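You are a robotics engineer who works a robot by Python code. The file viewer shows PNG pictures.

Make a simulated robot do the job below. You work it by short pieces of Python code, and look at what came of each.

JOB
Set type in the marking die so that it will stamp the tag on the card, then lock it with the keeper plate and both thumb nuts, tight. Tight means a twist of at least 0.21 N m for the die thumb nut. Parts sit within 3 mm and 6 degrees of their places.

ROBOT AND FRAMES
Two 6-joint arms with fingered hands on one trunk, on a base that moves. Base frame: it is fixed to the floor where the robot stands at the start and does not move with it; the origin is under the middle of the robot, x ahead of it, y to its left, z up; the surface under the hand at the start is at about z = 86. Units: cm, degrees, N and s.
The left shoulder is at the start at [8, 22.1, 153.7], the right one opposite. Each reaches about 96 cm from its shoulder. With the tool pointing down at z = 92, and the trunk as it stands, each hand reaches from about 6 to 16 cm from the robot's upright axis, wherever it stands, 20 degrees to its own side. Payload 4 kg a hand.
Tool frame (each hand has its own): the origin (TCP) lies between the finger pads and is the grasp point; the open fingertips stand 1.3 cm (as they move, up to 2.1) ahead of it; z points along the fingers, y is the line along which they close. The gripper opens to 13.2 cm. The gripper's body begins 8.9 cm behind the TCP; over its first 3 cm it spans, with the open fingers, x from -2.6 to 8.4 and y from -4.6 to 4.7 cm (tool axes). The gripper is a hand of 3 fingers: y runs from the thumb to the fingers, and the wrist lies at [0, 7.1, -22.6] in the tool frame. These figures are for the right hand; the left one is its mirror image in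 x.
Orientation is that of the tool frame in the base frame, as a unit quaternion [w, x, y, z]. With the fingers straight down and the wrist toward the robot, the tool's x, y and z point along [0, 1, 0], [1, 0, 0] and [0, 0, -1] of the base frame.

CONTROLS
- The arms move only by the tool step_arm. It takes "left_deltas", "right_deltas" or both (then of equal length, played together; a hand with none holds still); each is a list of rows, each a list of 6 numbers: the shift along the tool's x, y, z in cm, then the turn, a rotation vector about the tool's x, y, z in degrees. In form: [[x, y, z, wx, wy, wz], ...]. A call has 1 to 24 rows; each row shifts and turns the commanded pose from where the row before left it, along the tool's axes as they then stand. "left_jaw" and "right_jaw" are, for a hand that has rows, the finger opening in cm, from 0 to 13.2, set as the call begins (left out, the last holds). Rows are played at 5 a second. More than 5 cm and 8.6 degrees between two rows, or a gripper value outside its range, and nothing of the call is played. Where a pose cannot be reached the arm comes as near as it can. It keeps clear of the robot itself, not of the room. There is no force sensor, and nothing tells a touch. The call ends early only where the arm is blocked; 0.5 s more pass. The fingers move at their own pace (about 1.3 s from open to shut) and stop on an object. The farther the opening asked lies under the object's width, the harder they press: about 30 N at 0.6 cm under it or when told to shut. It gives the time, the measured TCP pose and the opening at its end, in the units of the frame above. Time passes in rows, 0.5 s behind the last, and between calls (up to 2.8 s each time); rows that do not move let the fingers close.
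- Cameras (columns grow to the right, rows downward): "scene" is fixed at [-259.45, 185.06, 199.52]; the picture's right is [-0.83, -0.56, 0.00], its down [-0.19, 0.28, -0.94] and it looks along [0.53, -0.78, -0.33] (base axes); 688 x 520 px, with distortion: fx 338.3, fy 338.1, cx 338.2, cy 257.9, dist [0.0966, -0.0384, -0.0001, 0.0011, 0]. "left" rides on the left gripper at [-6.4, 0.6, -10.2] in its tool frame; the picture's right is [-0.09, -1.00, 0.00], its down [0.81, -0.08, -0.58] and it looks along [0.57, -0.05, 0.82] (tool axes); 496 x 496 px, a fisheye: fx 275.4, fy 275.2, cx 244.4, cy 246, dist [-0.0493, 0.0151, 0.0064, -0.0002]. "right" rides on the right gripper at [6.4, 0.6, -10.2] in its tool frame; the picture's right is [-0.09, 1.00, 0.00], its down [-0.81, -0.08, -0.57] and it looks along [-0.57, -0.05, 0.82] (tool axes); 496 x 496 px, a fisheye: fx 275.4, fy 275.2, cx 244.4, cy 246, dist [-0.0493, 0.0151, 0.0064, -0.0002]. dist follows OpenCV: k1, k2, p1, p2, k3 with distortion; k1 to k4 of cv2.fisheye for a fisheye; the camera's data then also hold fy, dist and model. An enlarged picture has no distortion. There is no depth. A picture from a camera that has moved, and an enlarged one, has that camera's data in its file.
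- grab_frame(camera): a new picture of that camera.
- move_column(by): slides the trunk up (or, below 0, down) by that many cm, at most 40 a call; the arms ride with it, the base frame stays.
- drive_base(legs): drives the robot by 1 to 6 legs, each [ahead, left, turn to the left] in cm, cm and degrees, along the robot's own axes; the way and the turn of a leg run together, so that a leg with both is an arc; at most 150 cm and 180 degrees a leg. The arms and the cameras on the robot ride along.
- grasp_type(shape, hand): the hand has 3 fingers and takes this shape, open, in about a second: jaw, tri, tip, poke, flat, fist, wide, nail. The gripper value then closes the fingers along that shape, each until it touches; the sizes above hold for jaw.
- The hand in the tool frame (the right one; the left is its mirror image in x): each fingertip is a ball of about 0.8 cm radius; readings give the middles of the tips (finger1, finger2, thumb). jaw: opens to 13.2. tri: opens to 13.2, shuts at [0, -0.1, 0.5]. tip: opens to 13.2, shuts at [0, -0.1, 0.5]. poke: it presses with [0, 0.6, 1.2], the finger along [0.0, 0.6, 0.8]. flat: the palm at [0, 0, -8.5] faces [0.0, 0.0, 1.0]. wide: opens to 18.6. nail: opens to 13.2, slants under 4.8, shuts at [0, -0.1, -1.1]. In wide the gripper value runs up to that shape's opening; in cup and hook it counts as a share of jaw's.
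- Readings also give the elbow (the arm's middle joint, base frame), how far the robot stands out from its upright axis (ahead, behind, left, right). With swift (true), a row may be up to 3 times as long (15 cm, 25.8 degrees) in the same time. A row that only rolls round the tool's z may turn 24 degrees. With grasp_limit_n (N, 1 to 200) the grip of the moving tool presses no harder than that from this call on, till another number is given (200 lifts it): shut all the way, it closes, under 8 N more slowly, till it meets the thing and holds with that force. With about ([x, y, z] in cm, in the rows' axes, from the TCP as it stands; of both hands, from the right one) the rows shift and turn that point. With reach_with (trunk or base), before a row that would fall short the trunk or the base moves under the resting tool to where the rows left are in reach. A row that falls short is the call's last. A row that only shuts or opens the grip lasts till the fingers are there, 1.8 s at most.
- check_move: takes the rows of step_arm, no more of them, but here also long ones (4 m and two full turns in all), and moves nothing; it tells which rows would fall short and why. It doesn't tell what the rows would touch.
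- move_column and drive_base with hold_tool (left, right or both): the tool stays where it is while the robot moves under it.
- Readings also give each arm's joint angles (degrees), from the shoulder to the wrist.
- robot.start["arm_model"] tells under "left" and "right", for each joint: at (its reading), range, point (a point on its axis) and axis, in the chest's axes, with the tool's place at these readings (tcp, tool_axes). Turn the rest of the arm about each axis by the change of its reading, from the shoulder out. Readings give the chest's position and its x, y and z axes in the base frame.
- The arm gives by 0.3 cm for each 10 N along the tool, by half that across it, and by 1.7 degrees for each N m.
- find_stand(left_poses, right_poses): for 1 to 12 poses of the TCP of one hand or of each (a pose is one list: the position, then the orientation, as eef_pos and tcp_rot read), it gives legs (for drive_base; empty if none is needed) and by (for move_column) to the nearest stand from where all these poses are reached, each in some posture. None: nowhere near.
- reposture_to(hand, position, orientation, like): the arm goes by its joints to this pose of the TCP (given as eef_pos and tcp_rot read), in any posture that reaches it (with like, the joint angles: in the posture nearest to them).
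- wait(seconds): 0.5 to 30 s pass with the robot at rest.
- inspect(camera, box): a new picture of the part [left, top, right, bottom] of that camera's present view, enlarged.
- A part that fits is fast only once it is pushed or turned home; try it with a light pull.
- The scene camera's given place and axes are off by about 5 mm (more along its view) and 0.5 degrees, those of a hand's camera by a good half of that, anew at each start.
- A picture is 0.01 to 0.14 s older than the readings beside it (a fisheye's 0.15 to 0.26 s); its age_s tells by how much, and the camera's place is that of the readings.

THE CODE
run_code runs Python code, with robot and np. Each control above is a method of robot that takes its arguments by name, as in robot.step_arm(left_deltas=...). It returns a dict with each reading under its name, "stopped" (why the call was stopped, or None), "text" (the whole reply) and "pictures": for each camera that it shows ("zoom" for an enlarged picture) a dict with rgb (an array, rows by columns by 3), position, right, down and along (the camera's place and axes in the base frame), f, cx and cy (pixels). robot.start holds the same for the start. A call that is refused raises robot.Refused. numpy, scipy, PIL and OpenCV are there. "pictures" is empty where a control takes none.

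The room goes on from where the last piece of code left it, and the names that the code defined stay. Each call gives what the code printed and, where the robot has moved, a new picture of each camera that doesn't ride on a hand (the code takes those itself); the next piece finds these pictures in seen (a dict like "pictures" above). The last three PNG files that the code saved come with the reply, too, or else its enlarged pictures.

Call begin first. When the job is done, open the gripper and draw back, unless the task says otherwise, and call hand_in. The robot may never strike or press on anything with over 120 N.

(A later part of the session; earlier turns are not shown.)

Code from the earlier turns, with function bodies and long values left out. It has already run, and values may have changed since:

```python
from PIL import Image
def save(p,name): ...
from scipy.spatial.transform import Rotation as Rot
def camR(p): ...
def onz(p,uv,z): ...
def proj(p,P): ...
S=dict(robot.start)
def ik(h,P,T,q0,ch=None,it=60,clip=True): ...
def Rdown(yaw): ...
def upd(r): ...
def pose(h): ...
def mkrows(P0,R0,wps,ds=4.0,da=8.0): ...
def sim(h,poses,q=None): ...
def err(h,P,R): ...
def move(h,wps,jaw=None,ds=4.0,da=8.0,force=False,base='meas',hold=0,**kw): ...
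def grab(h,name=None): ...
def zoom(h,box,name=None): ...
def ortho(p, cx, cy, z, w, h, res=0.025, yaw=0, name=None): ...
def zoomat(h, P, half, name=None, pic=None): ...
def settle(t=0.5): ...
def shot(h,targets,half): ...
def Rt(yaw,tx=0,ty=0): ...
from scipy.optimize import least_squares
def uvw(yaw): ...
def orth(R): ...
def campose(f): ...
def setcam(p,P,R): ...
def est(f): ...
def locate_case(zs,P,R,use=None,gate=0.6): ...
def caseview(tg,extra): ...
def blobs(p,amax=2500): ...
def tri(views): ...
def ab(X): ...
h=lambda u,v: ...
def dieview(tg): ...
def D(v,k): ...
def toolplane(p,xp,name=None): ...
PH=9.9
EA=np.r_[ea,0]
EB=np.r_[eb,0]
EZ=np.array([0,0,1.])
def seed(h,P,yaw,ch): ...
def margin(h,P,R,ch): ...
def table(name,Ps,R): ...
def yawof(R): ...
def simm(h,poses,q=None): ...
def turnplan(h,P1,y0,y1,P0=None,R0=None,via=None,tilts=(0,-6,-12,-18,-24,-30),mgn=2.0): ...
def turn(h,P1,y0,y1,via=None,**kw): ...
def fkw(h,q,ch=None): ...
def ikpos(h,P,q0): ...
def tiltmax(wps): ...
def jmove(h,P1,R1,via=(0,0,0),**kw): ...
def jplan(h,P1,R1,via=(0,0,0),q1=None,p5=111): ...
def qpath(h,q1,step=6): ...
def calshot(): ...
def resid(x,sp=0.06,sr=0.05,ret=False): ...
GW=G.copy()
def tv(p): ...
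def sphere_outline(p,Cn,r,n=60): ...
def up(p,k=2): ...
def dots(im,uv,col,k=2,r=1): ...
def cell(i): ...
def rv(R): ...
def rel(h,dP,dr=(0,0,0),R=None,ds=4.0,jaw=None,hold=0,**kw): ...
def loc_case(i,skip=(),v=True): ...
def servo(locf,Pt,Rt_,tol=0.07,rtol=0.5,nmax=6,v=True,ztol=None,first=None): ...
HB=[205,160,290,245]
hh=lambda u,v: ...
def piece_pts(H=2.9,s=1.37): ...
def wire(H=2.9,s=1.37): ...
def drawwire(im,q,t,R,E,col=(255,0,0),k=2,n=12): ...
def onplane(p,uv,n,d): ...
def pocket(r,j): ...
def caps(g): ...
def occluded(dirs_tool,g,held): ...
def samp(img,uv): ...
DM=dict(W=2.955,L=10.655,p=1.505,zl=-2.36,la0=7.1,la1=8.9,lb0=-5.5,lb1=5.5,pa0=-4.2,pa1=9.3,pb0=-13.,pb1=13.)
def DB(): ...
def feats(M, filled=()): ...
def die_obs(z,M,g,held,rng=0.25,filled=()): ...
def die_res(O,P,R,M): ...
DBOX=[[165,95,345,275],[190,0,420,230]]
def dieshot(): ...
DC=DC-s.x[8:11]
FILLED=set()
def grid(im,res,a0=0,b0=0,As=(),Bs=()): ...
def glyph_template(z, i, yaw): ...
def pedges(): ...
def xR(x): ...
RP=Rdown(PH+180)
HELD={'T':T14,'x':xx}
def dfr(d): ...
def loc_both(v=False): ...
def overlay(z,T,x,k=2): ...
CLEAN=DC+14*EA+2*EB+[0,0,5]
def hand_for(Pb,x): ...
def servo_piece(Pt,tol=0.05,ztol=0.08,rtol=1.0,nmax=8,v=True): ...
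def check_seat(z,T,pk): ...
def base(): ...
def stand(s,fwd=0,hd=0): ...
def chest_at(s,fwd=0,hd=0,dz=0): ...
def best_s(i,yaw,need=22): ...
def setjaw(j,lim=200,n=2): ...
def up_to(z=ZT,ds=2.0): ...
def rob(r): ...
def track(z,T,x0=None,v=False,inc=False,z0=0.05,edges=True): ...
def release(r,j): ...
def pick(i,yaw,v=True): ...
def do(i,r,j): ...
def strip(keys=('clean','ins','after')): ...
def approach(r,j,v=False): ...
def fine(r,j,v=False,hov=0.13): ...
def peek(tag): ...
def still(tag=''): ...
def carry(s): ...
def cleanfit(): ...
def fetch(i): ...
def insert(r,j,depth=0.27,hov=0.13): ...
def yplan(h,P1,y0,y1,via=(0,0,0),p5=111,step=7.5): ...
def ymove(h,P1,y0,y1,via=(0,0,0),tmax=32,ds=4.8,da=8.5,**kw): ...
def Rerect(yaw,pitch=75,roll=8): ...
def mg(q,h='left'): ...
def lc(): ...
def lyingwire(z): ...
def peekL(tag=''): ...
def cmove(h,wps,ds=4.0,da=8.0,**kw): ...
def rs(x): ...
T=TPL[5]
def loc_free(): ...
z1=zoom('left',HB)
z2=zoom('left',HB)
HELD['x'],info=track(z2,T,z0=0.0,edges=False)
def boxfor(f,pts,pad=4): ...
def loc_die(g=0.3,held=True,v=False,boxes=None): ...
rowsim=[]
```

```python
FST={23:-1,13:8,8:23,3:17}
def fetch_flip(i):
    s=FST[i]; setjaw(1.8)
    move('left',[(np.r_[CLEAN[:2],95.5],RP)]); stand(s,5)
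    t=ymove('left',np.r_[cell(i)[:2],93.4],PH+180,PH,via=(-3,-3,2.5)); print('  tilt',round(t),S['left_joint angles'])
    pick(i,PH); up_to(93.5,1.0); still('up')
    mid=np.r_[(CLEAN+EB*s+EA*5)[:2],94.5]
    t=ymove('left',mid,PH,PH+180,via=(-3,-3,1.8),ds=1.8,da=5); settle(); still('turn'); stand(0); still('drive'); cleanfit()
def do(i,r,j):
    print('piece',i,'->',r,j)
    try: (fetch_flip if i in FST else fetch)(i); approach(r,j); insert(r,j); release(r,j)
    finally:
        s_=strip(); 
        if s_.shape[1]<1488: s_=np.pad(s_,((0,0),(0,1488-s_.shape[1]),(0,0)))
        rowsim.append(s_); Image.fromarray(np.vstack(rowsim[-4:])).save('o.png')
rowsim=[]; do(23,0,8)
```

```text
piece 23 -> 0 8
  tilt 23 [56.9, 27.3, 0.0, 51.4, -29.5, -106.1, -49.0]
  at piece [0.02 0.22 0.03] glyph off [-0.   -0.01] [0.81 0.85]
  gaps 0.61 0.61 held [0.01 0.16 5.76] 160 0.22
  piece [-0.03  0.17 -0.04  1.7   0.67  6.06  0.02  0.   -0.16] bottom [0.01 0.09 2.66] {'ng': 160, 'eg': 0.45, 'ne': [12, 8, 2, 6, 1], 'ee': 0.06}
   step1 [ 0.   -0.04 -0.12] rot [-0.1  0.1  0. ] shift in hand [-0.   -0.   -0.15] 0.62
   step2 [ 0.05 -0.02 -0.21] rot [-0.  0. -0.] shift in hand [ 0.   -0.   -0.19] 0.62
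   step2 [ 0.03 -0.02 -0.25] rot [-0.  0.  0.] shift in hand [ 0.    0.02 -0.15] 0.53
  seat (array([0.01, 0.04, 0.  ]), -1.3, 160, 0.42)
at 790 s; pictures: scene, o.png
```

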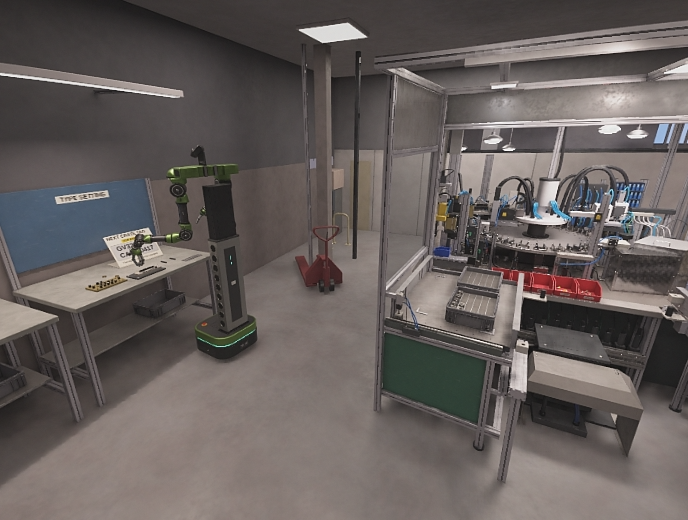

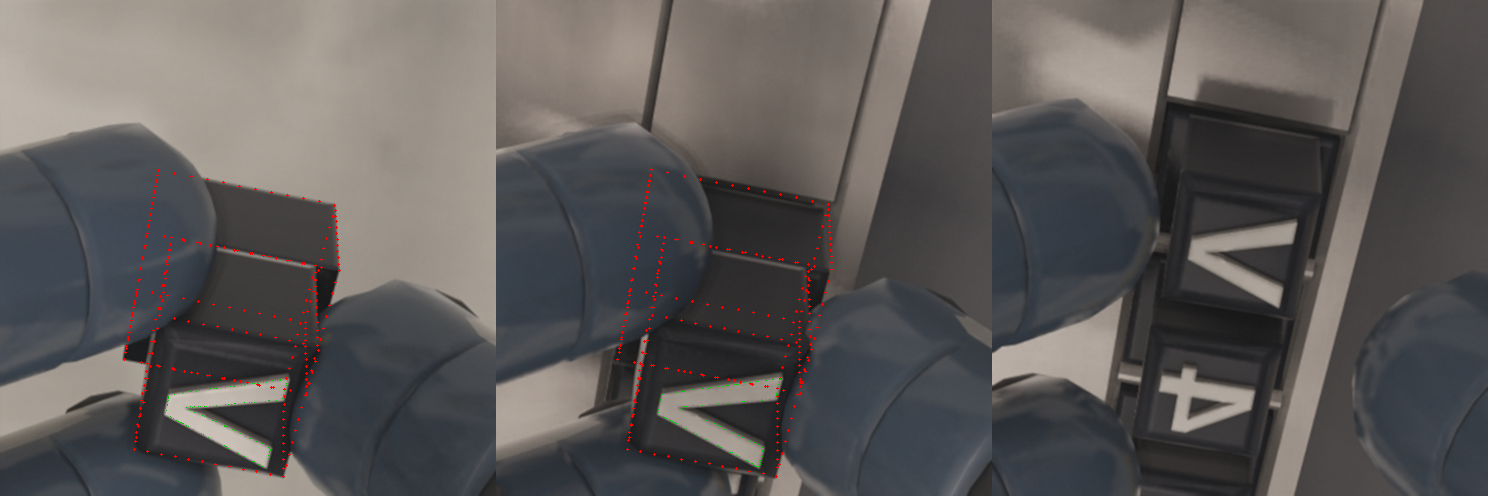

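```python
_die_obs0=die_obs
def die_obs(z,M,g,held,rng=0.25,filled=()):
    O=_die_obs0(z,M,g,held,rng,filled)
    if len(O) and (0,0) in filled:
        B=DB(); o=B.T@(z['position']-DC); d=O[:,1:]@(B.T@camR(z)).T; keep=np.ones(len(O),bool)
        for zz in (0.3,0.9,1.57):
            X=o+d*((zz-o[2])/d[:,2])[:,None]
            for (r,j) in filled:
                keep&=~((np.abs(X[:,0]-(1.7 if r==0 else -1.7))<0.75)&(np.abs(X[:,1]-(-6+1.5*j))<1.2))
        O=O[keep]
    return O
rowsim=[]; do(13,1,1); do(19,1,2); do(20,1,3)
```

```text
piece 13 -> 1 1
  tilt 23 [51.6, 27.2, 0.0, 51.5, -27.0, -108.6, -44.0]
  at piece [0.03 0.21 0.02] glyph off [0.01 0.  ] [0.8  0.84]
  gaps 0.1 0.14 held [ 0.02  0.24 -5.65] 160 0.27
  piece [-0.01  0.26 -0.    2.32  0.89 -6.82  0.03  0.   -0.06] bottom [0.02 0.15 2.7 ] {'ng': 160, 'eg': 0.21, 'ne': [8, 8, 3, 9, 1], 'ee': 0.12}
   step1 [ 0.02  0.08 -0.22] rot [ 0.   0.2 -0. ] shift in hand [-0.01 -0.   -0.27] 0.19
   step2 [ 0.09  0.04 -0.25] rot [ 0.   0.2 -0.7] shift in hand [-0.02 -0.01 -0.95] 0.19
  seat (array([-0.02,  0.07,  0.  ]), 0.2, 160, 0.64)
piece 19 -> 1 2
  at piece [-0.05  0.16  0.09] glyph off [ 0.01 -0.  ] [0.78 0.84]
  gaps 0.48 0.44 held [ 0.01  0.17 -1.01] 160 0.63
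   drive moved [-0.03  0.05 -0.32] 160 0.47 0.33
  piece [-0.    0.21  0.04  1.49  2.94 -3.58  0.03  0.   -0.14] bottom [0.13 0.13 2.74] {'ng': 160, 'eg': 0.43, 'ne': [11, 8, 3, 9, 2], 'ee': 0.11}
   step1 [-0.04  0.03 -0.15] rot [ 0. -0.  0.] shift in hand [ 0.   -0.    0.04] 0.33
   step2 [ 0.05  0.03 -0.23] rot [ 0.  -0.  -0.1] shift in hand [-0.01 -0.   -0.03] 0.33
  seat (array([0.02, 0.06, 0.  ]), 0.3, 160, 0.71)
piece 20 -> 1 3
  at piece [-0.04  0.18  0.03] glyph off [ 0.01 -0.02] [0.74 0.85]
  gaps 0.45 0.44 held [-0.05  0.23  5.08] 160 0.11
  piece [-0.07  0.22 -0.01  1.17  1.32  5.27  0.02 -0.    0.  ] bottom [-0.    0.17  2.69] {'ng': 160, 'eg': 0.31, 'ne': [12, 8, 2, 6, 1], 'ee': 0.08}
   step1 [ 0.11 -0.07 -0.11] rot [ 0.2  0.1 -0.1] shift in hand [ 0.   -0.   -0.06] 0.45
   step1 [ 0.01  0.01 -0.03] rot [0.2 0.  0.4] shift in hand [0.   0.01 0.38] 0.44
   step2 [ 0.   -0.05 -0.18] rot [ 0.2  0.1 -0.3] shift in hand [ 0.   -0.   -0.34] 0.47
   step2 [ 0.02 -0.02 -0.25] rot [ 0.2  0.  -0. ] shift in hand [-0.    0.   -0.05] 0.46
  seat (array([0.  , 0.03, 0.  ]), 0.0, 160, 0.52)
at 954 s; pictures: scene, o.png
```

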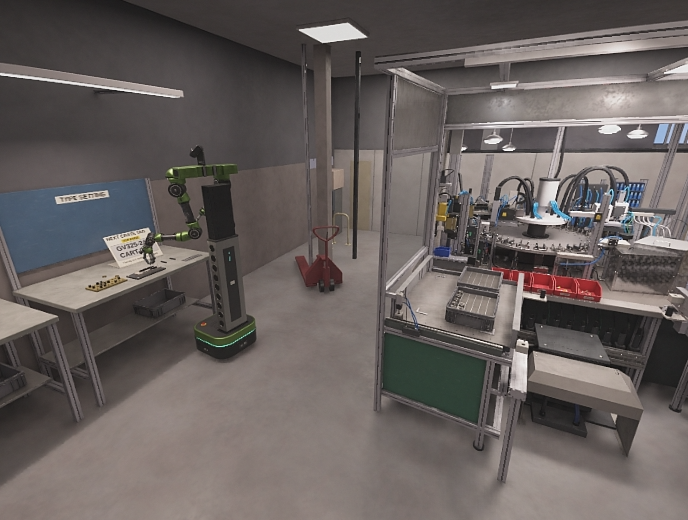

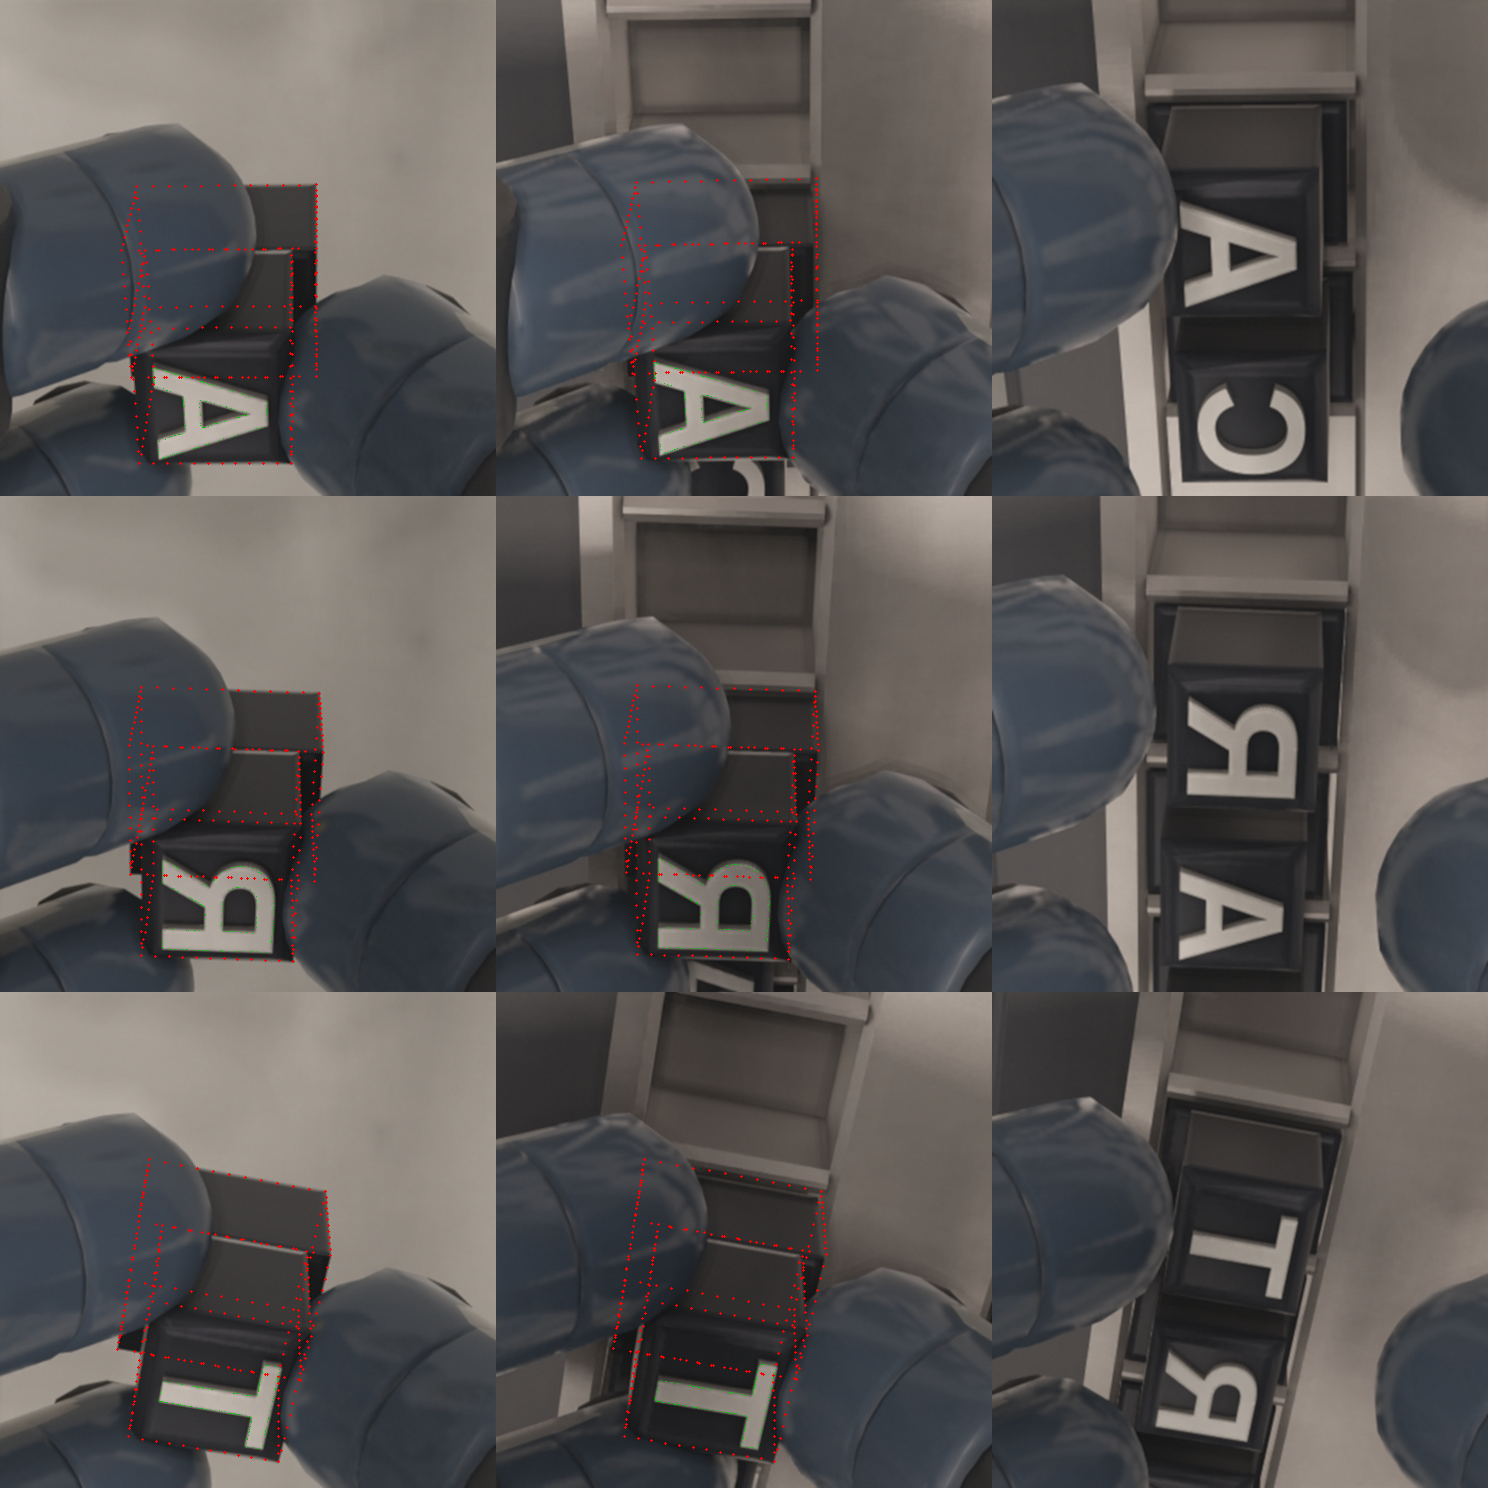

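```python
def release(r,j):
    pk=pocket(r,j)
    setjaw(1.0,3,4); settle(); setjaw(1.6,200,2); settle(); z1=zoom('left',HB)
    rel('left',(0,0,1.5),R=HELD['R'],ds=0.8); FILLED.add((r,j))
    P,R,zs,f=loc_die(g=1.6,held=False)
    z=zoomat('left',pk+[0,0,1.5],1.6,pic=f); setcam(z,P,R); res=check_seat(z,HELD['T'],pk); print('  seat',res)
    HELD['after']=z['rgb']; HELD['rel']=z1['rgb']
    if np.abs(res[0]).max()>0.11 or res[2]<110 or res[3]>1.1: raise RuntimeError('seat doubtful')
    up_to()
rowsim=[]; do(0,1,4); do(2,1,5); do(8,1,6)
```

```text
piece 0 -> 1 4
  at piece [-0.03  0.23  0.12] glyph off [-0.   -0.01] [0.61 0.18]
  gaps 0.34 0.38 held [-0.03  0.17  3.  ] 160 0.09
   up moved [0.04 0.06 0.62] 160 0.1 0.47
   mid moved [ 0.   -0.07 -0.33] 160 0.27 0.53
  piece [-0.01  0.16  0.07  1.95  0.02  3.43  0.02 -0.   -0.07] bottom [-0.01  0.06  2.77] {'ng': 160, 'eg': 0.42, 'ne': [12, 8, 4, 8, 1], 'ee': 0.1}
   step1 [ 0.   -0.   -0.18] rot [-0.5  0.   1.4] shift in hand [ 0.    0.   -0.02] 0.51
   step2 [ 0.02  0.07 -0.34] rot [-0.5  0.   1.3] shift in hand [-0.    0.01 -0.15] 0.51
  seat (array([-0.01,  0.05,  0.  ]), 0.4, 160, 0.19)
piece 2 -> 1 5
  at piece [0.02 0.16 0.07] glyph off [ 0.   -0.02] [0.57 0.85]
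  gaps 0.3 0.25 held [-0.05  0.35  9.14] 160 0.31
  piece [-0.05  0.34  0.05  4.36  2.09  5.56  0.02 -0.   -0.1 ] bottom [0.06 0.14 2.74] {'ng': 160, 'eg': 0.2, 'ne': [12, 8, 2, 5, 1], 'ee': 0.09}
   step1 [ 0.05 -0.01 -0.11] rot [-0.2  0.  -0.5] shift in hand [-0.   -0.01 -0.52] 0.28
   step2 [-0.01 -0.   -0.17] rot [-0.2 -0.  -1. ] shift in hand [-0.   -0.01 -1.02] 0.3
   step2 [ 0.05  0.08 -0.25] rot [-0.1  0.  -0.5] shift in hand [-0.   -0.01 -0.57] 0.3
  seat (array([-0.02,  0.06,  0.  ]), 0.1, 160, 0.14)
piece 8 -> 1 6
  tilt 23 [49.8, 26.4, 0.0, 52.6, -26.6, -109.0, -43.0]
  at piece [-0.04  0.15  0.07] glyph off [ 0.03 -0.  ] [0.66 0.84]
  gaps 0.57 0.34 held [-0.    0.14 -0.35] 160 0.26
   turn moved [0.01 0.09 0.7 ] 160 0.42 0.46
  piece [-0.02  0.22  0.01  1.99  1.92  0.05  0.02  0.   -0.17] bottom [0.07 0.13 2.71] {'ng': 160, 'eg': 0.36, 'ne': [12, 8, 2, 8, 2], 'ee': 0.08}
   step1 [ 0.02 -0.07 -0.12] rot [ 0.1 -0.1 -0.1] shift in hand [-0. -0.  0.] 0.46
   step2 [-0.01 -0.   -0.21] rot [ 0.1 -0.1 -0.2] shift in hand [-0.   -0.   -0.15] 0.46
   step2 [-0.01 -0.   -0.2 ] rot [ 0.1 -0.1 -0.2] shift in hand [-0.   -0.   -0.12] 0.46
   step2 [ 0.08 -0.04 -0.33] rot [ 0.1 -0.  -0.6] shift in hand [-0.   -0.   -0.52] 0.46
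  seat (array([0.02, 0.03, 0.  ]), -0.6, 160, 0.45)
at 1118 s; pictures: scene, o.png
```

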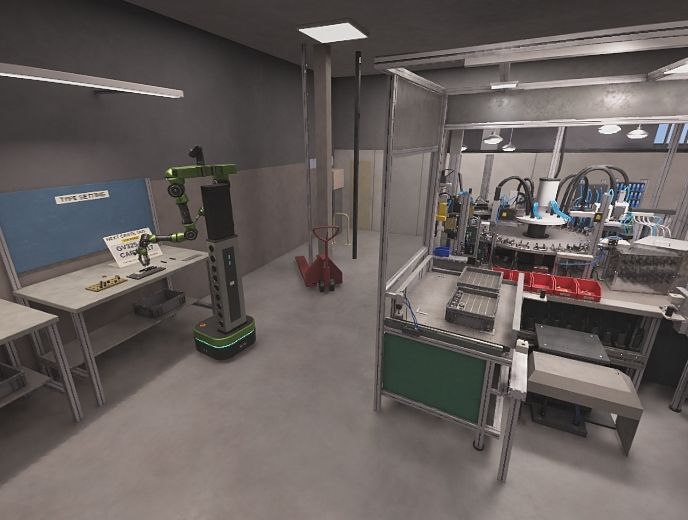

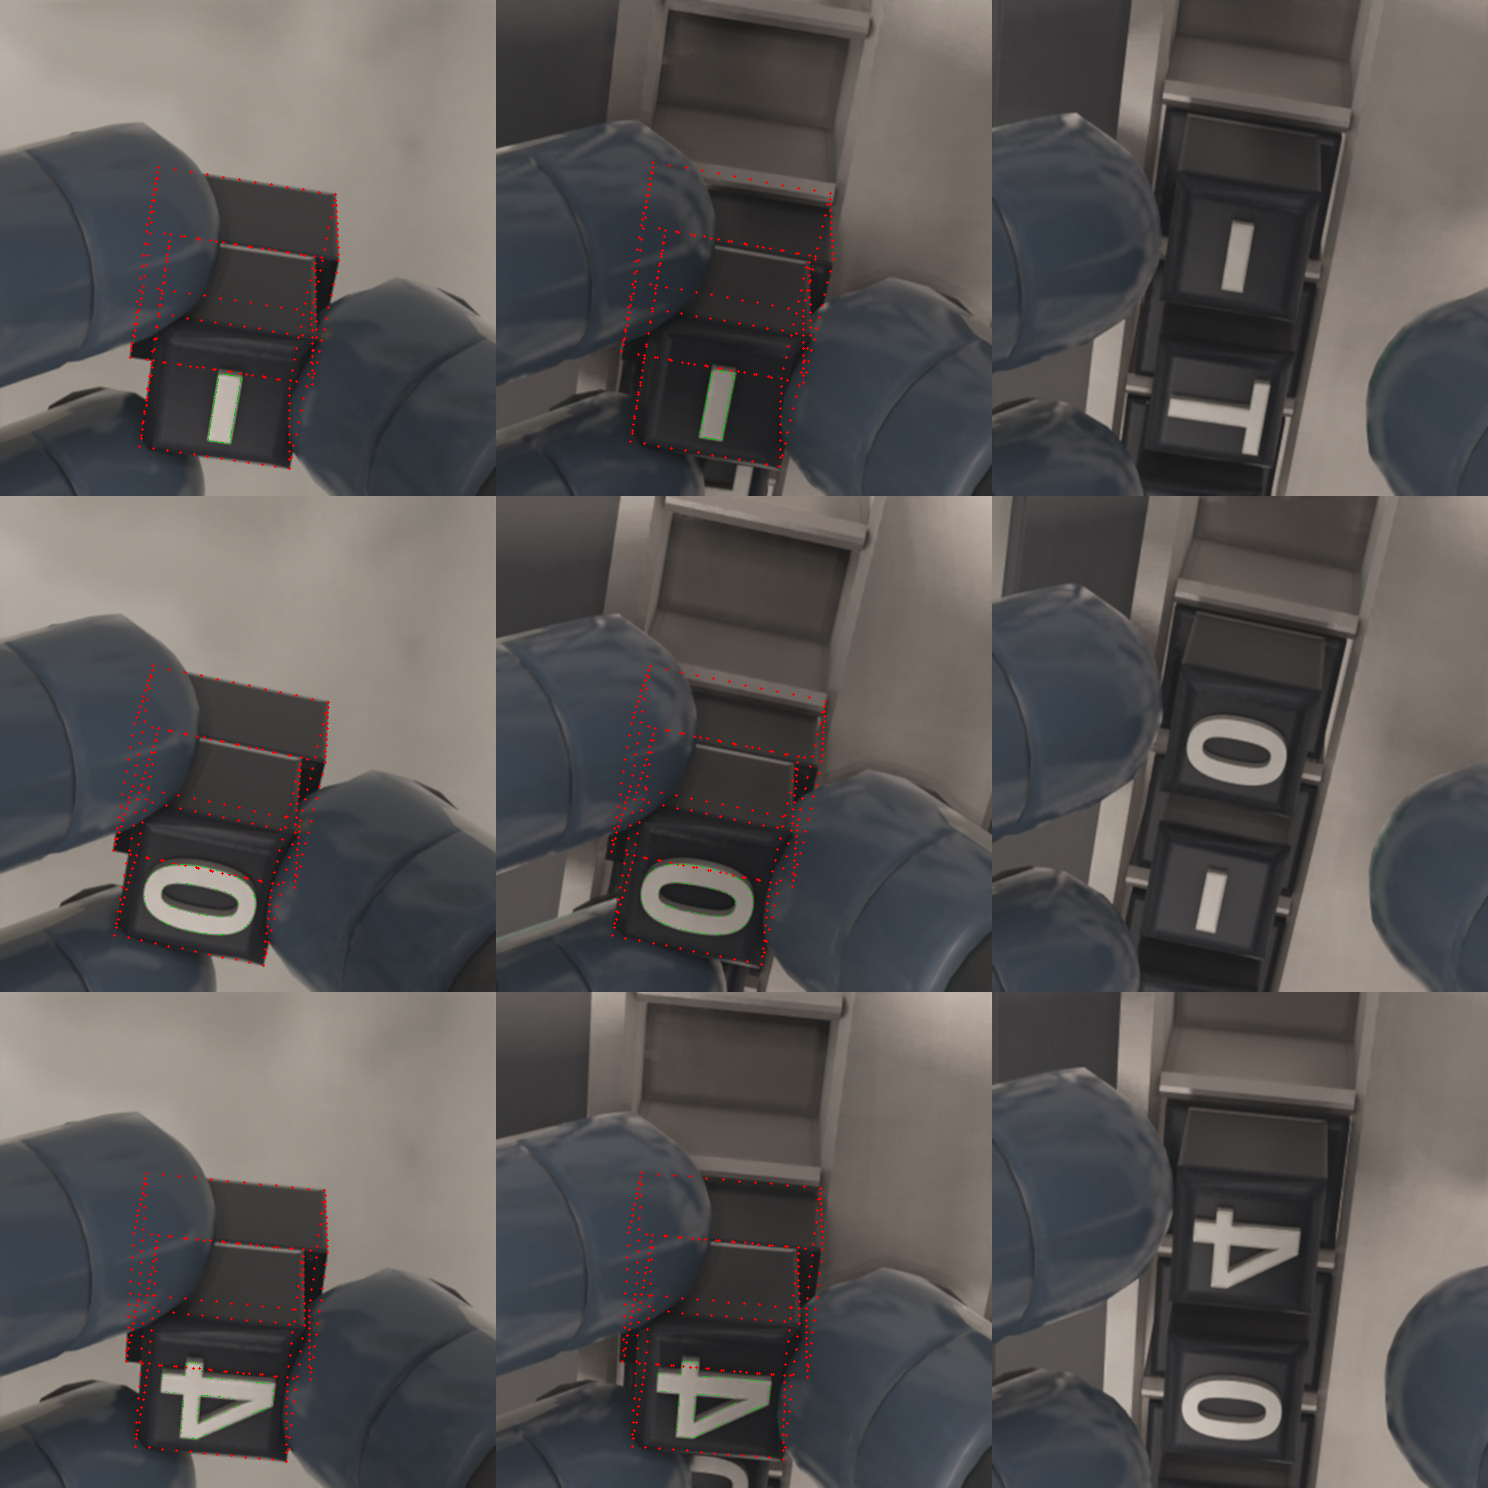

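```python
rowsim=[]; do(3,1,7); do(11,1,8)
```

```text
piece 3 -> 1 7
  tilt 22 [44.7, 28.8, 0.0, 49.0, -23.4, -110.1, -37.4]
  at piece [0.   0.2  0.06] glyph off [0.02 0.01] [0.57 0.84]
  gaps 0.52 0.52 held [ 0.11  0.23 -5.27] 160 0.2
  piece [ 0.06  0.24 -0.01  0.94  0.57 -6.15  0.02  0.01 -0.05] bottom [0.08 0.2  2.69] {'ng': 160, 'eg': 0.43, 'ne': [8, 8, 3, 9, 2], 'ee': 0.1}
   step1 [ 0.02 -0.01 -0.14] rot [-0.  -0.2 -0.8] shift in hand [-0.    0.   -0.02] 0.53
   step2 [-0.09  0.02 -0.32] rot [-0.  -0.2  0.1] shift in hand [-0.    0.    0.85] 0.53
  seat (array([-0.  ,  0.05,  0.  ]), 0.4, 160, 0.79)
piece 11 -> 1 8
  at piece [0.03 0.16 0.08] glyph off [-0.   -0.01] [0.58 0.84]
  gaps 0.71 0.61 held [-0.01  0.1  -0.22] 160 0.28
  piece [-0.02  0.14  0.04  0.01  1.43  0.86  0.02 -0.    0.18] bottom [0.05 0.14 2.74] {'ng': 160, 'eg': 0.28, 'ne': [12, 8, 3, 9, 2], 'ee': 0.12}
  die n 20 3 e 0.002 [-0.04 -0.06 -0.01  0.    0.04 -0.02]
  die n 20 3 e 0.001 [-0.05  0.04  0.05  0.01  0.03 -0.01]
  die n 20 3 e 0.001 [-0.05  0.04  0.05  0.01  0.03 -0.01]
  die n 20 3 e 0.001 [-0.01 -0.    0.01  0.01  0.19 -0.03]
  die n 20 3 e 0.001 [-0.01 -0.    0.03  0.01  0.18 -0.03]
  die n 18 3 e 0.002 [-0.   -0.    0.06  0.    0.01 -0.01]
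  die n 19 3 e 0.002 [ 0.06 -0.02  0.05  0.01  0.03 -0.03]
  die n 19 3 e 0.002 [ 0.06 -0.02  0.05  0.01  0.03 -0.02]
  die n 19 3 e 0.001 [-0.    0.01 -0.04  0.01  0.06 -0.02]
  die n 18 3 e 0.002 [ 0.02 -0.1   0.03  0.    0.01 -0.02]
  die n 18 3 e 0.002 [ 0.02 -0.09  0.04  0.01  0.05 -0.04]
  die n 19 3 e 0.001 [-0.04 -0.01 -0.01  0.01  0.21 -0.02]
  die n 18 3 e 0.002 [ 0.04  0.   -0.    0.01  0.02 -0.03]
   step1 [ 0.05 -0.   -0.22] rot [-0.1 -0.4 -0.4] shift in hand [-0.   -0.   -0.06] 0.55
  die n 18 3 e 0.001 [ 0.04  0.01  0.    0.01  0.02 -0.02]
   step2 [ 0.05 -0.   -0.21] rot [-0.1 -0.4 -0.3] shift in hand [-0.   -0.   -0.05] 0.55
  die n 18 3 e 0.001 [-0.04 -0.01  0.04 -0.    0.   -0.01]
   step2 [-0.02 -0.07 -0.29] rot [-0.2 -0.5 -0.3] shift in hand [0.   0.   0.05] 0.55
  seat (array([-0.02,  0.07,  0.  ]), -0.0, 160, 0.75)
at 1218 s; pictures: scene, o.png
```

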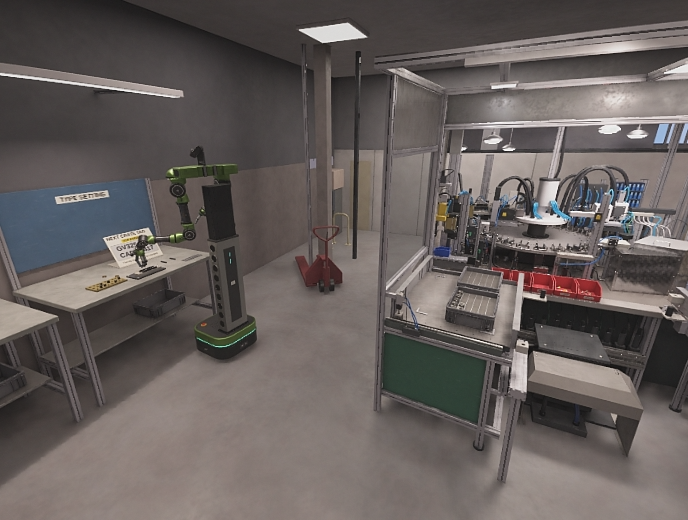

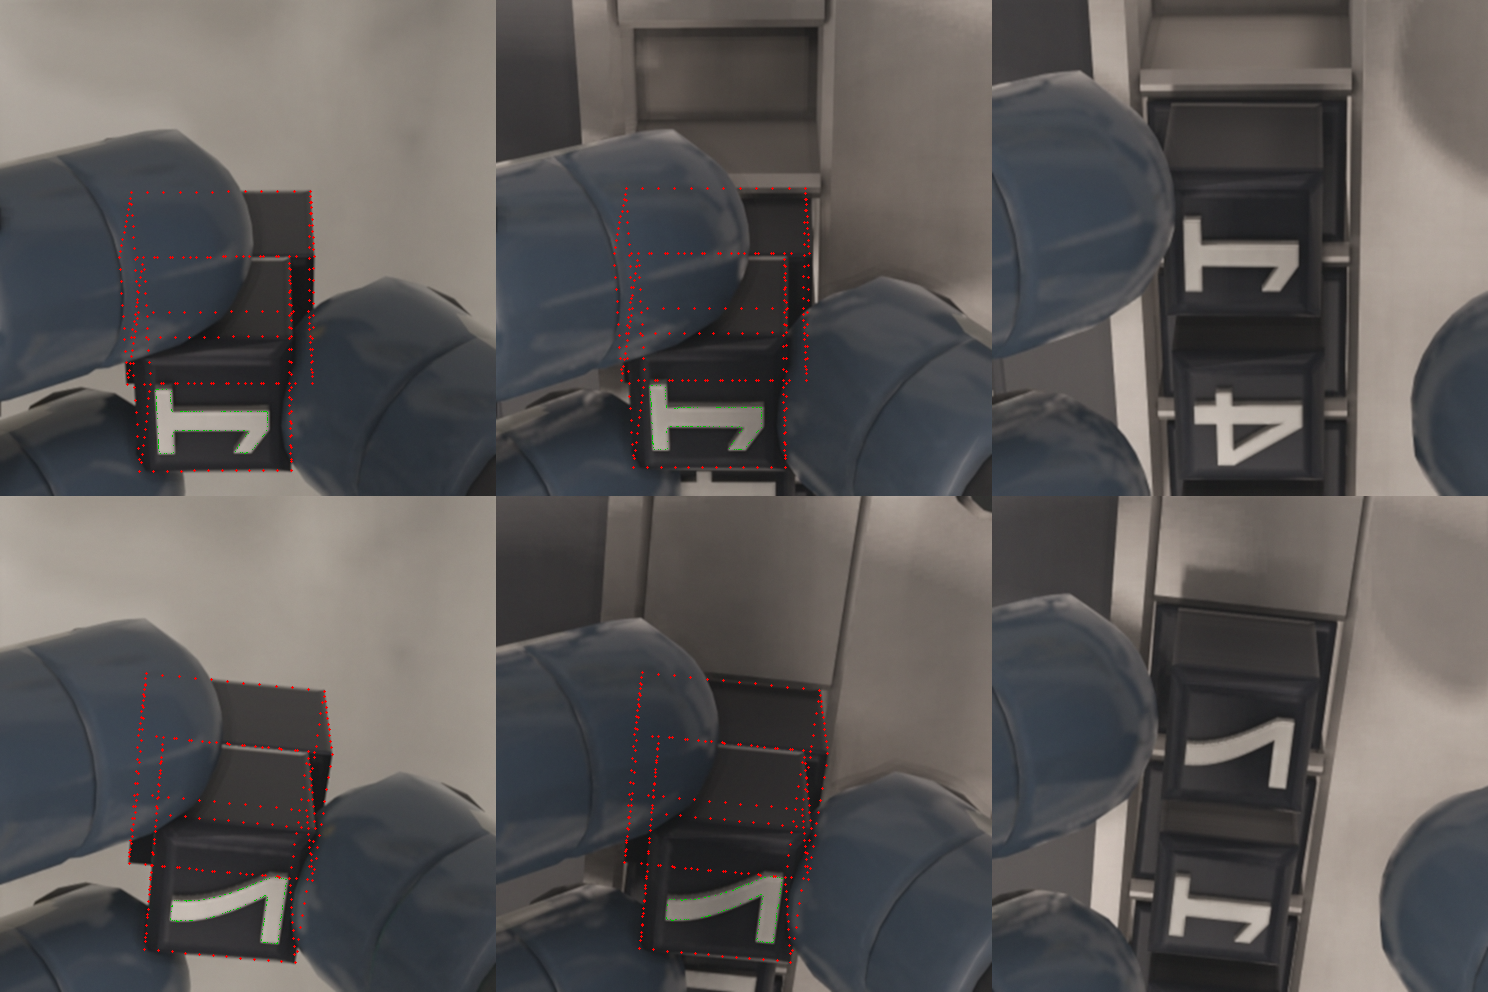

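```python
setjaw(8.0)
move('left',[(DC-5*EB+[0,0,9],RP)]); P,R,zs,f=loc_die(g=8,held=False,v=True)
z=zoom('left',boxfor(f,[DC+a*EA+b*EB+[0,0,1.5] for a in(-3,3) for b in(-7,7)])); setcam(z,P,R); ALLV=(f,z)
im=ortho(z,DC[0],DC[1],DC[2]+1.55,16,7,0.012,PH); Image.fromarray(np.vstack([im,im[:,::-1]])).save('o.png')
NV_=[]
for Pt,yw in [((47,60,95),190),((50,62,96),130)]:
    move('left',[(Pt,Rdown(yw))]); settle(); f=grab('left'); P,R=est(f); zs=[zoomat('left',X,2.2,pic=f) for X in [(48.6,62.6,86.5),(55.5,68.5,86.5)]]
    for z in zs+[f]: setcam(z,P,R)
    NV_.append((f,zs))
Image.fromarray(np.vstack([np.hstack([z['rgb'] for z in zs]+[f['rgb']]) for f,zs in NV_])).save('z1.png')
```

```text
die n 65 14 e 0.005 [ 0.05  0.01 -0.    0.    0.01  0.05]
at 1226 s; pictures: scene, o.png, z1.png
```

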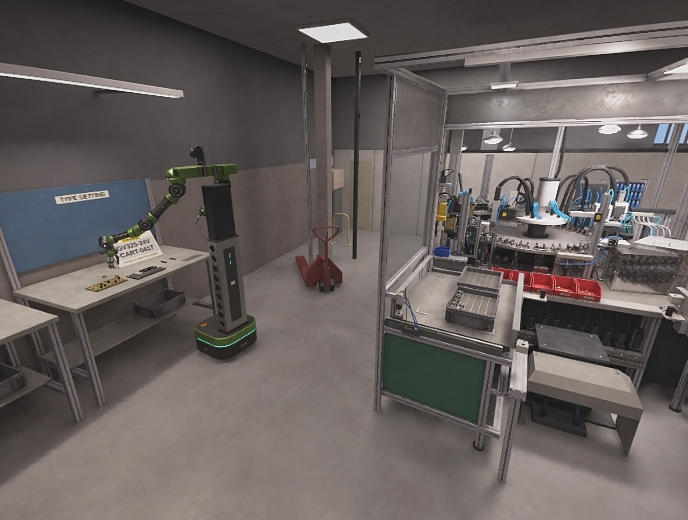

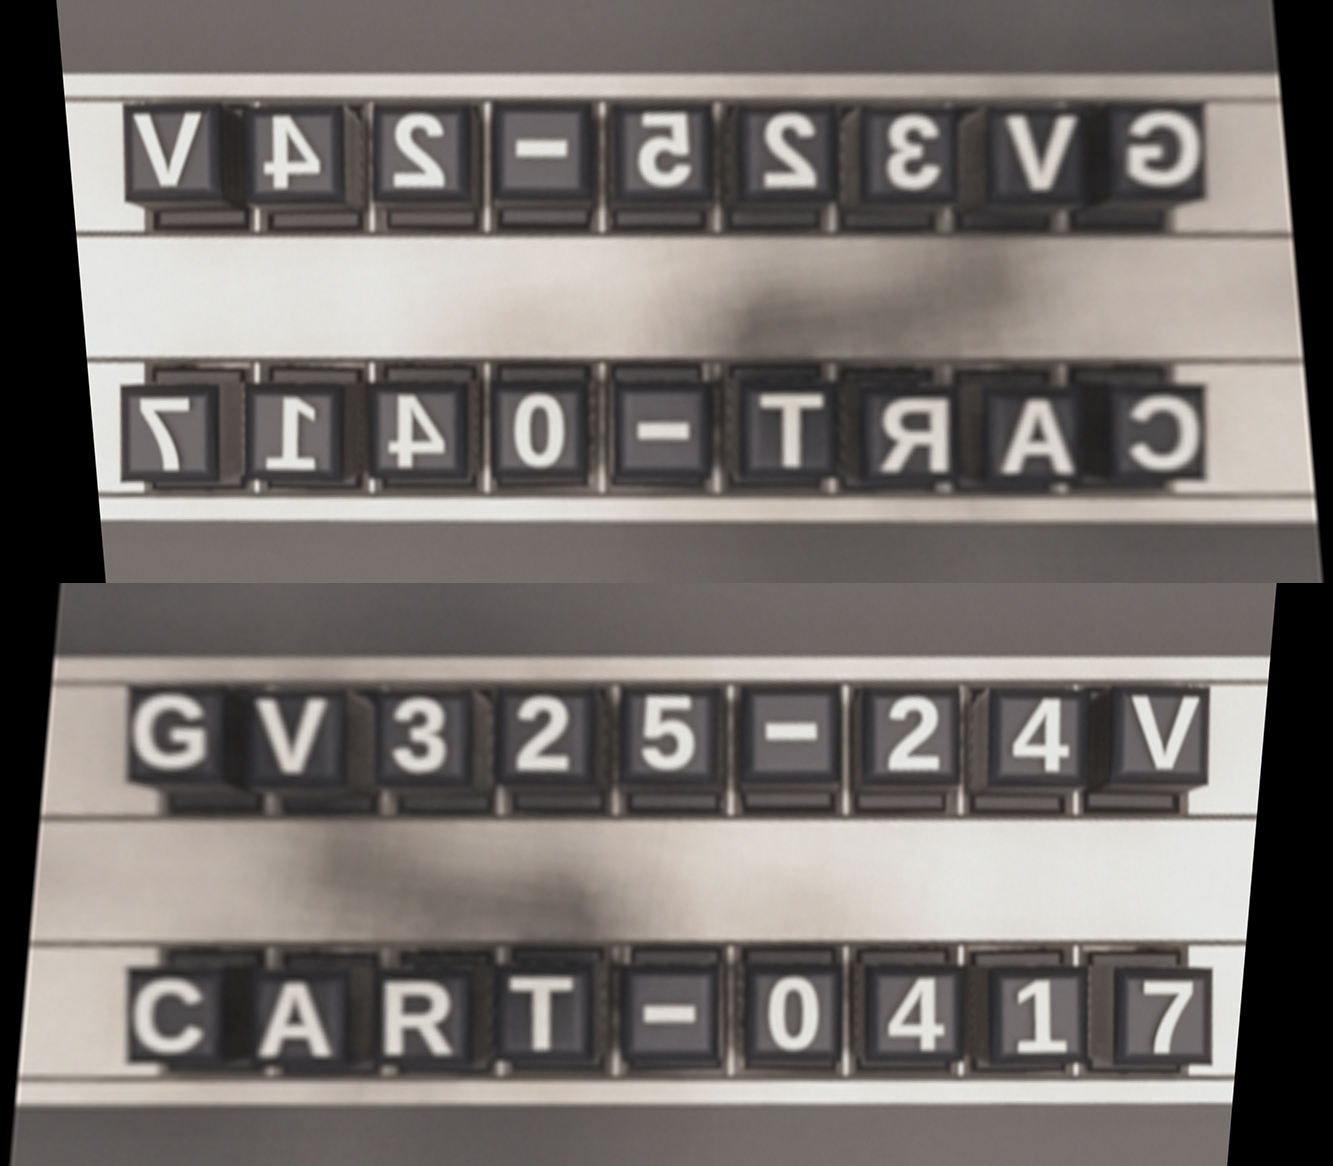

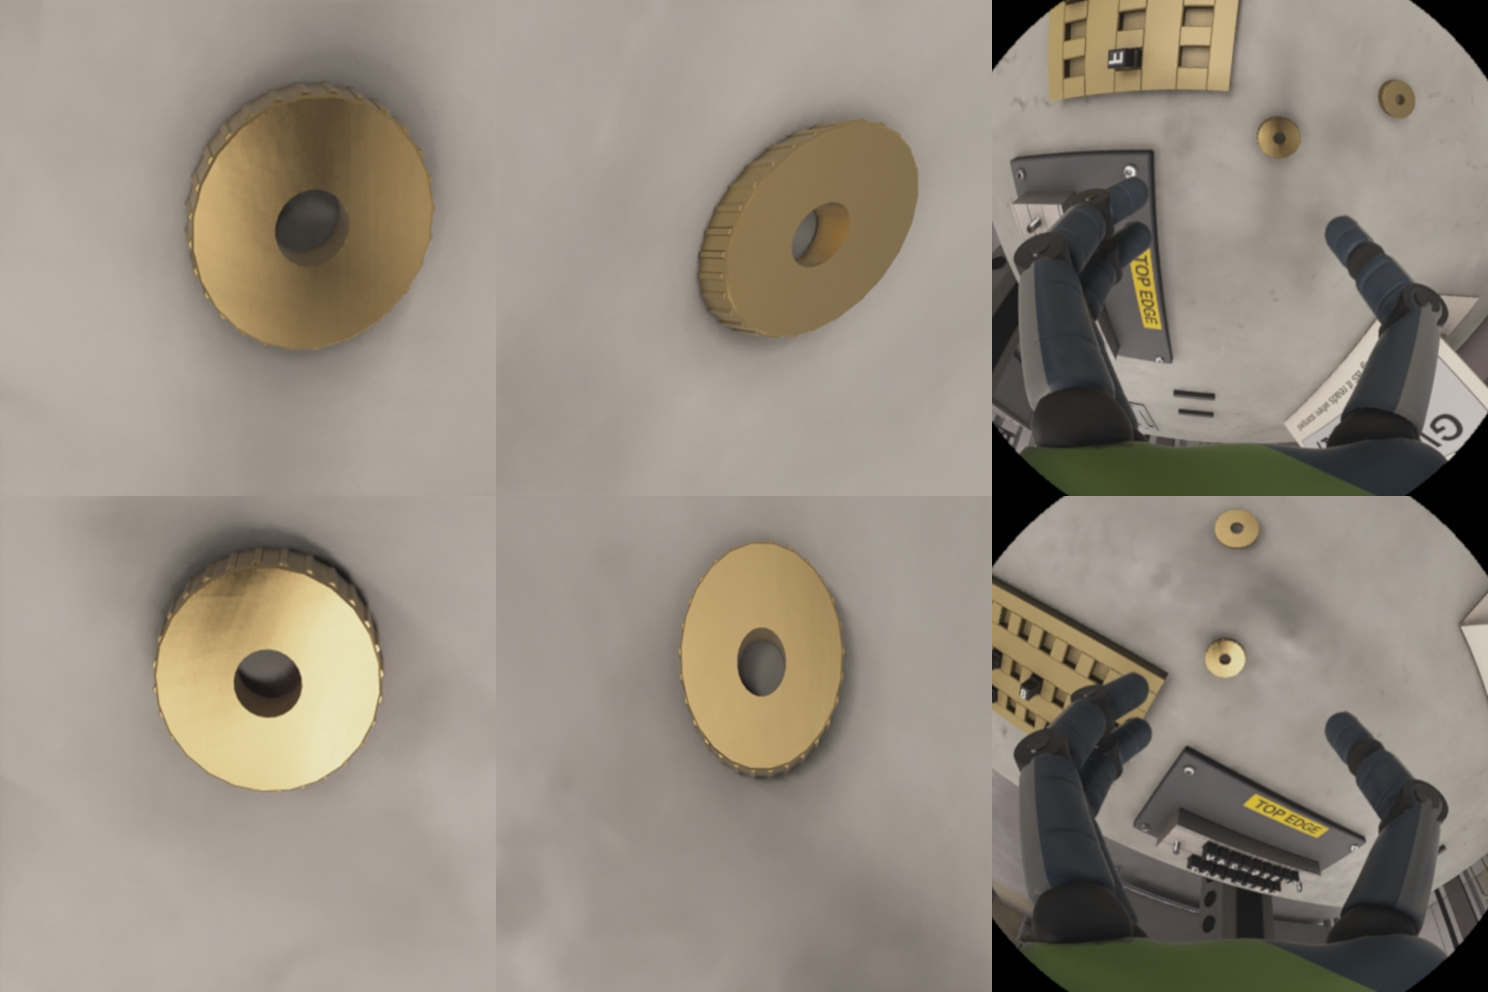

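```python
NUT=[]
for k,(a,b) in enumerate([((312,228),(268,187)),((325,234),(266,166))]):
    X,e=tri([(NV_[0][1][k],a),(NV_[1][1][k],b)]); NUT.append(X); print(X,e)
z=NV_[1][1][0]; X=onz(z,[[157,181],[380,181],[234,187],[302,187]],NUT[0][2]); print(np.linalg.norm(X[0]-X[1]),np.linalg.norm(X[2]-X[3]))
KC=np.array([40.4,-0.4,87.3]); BC=np.array([52,17,88.3])
for s in (-8,0,8,16):
    for dz in (0,-4):
        ch=chest_at(s,0,0,dz); print(s,dz,[[int(margin('left',P+[0,0,zz],Rdown(yw),ch)[0]) for zz in (0,4)] for P in (KC,BC) for yw in (PH,PH+180)])
```

```text
[49.25 62.98 86.93] 0.01947944376040485
[56.6  69.17 87.03] 0.007064666461682853
2.8418768731666635 0.8686027754884075
-8 0 [[3, -3], [51, 46], [4, -4], [3, 2]]
-8 -4 [[-3, -9], [46, 42], [-4, -12], [2, 1]]
0 0 [[9, 2], [57, 52], [7, -1], [21, 18]]
0 -4 [[2, -4], [52, 46], [-1, -9], [18, 16]]
8 0 [[18, 9], [52, 49], [7, 3], [36, 31]]
8 -4 [[9, 2], [49, 43], [3, -4], [31, 28]]
16 0 [[-99, 7], [32, 44], [-99, 1], [44, 42]]
16 -4 [[7, 12], [44, 43], [1, 3], [42, 38]]
at 1226 s; pictures: none, as the robot has not moved
```

```python
setjaw(3.0); move('left',[((47,52,96),Rdown(130))]); stand(8)
t=ymove('left',(46,12,96),130,-170,via=(0,0,0)); print(t,S['left_joint angles'])
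setjaw(8.0)
KV=[]
for Pt,yw in [((40.5,-1,94),-170),((41,-7,94),-170),((42,0,95),-100),((50,14,95),-170)]:
    cmove('left',[(Pt,Rdown(yw))]); settle(); f=grab('left'); P,R=est(f); setcam(f,P,R)
    tg=[(40.4,-0.4,86.4,11),(39.2,6.5,86.4,4),(41.6,-7.3,86.4,4)] if Pt[0]<45 else [(52,17,87,7)]
    zs=[zoomat('left',X[:3],X[3],pic=f) for X in tg]
    for z in zs: setcam(z,P,R)
    KV.append((f,zs))
Image.fromarray(np.vstack([np.hstack([z['rgb'] for z in zs]) for f,zs in KV[:3]])).save('o.png'); save(KV[3][1][0],'z1.png')
```

```text
22.994343595060446 [-31.7, 0.0, 0.0, 92.7, -28.3, -63.2, -133.2]
at 1253 s; pictures: scene, o.png, z1.png
```

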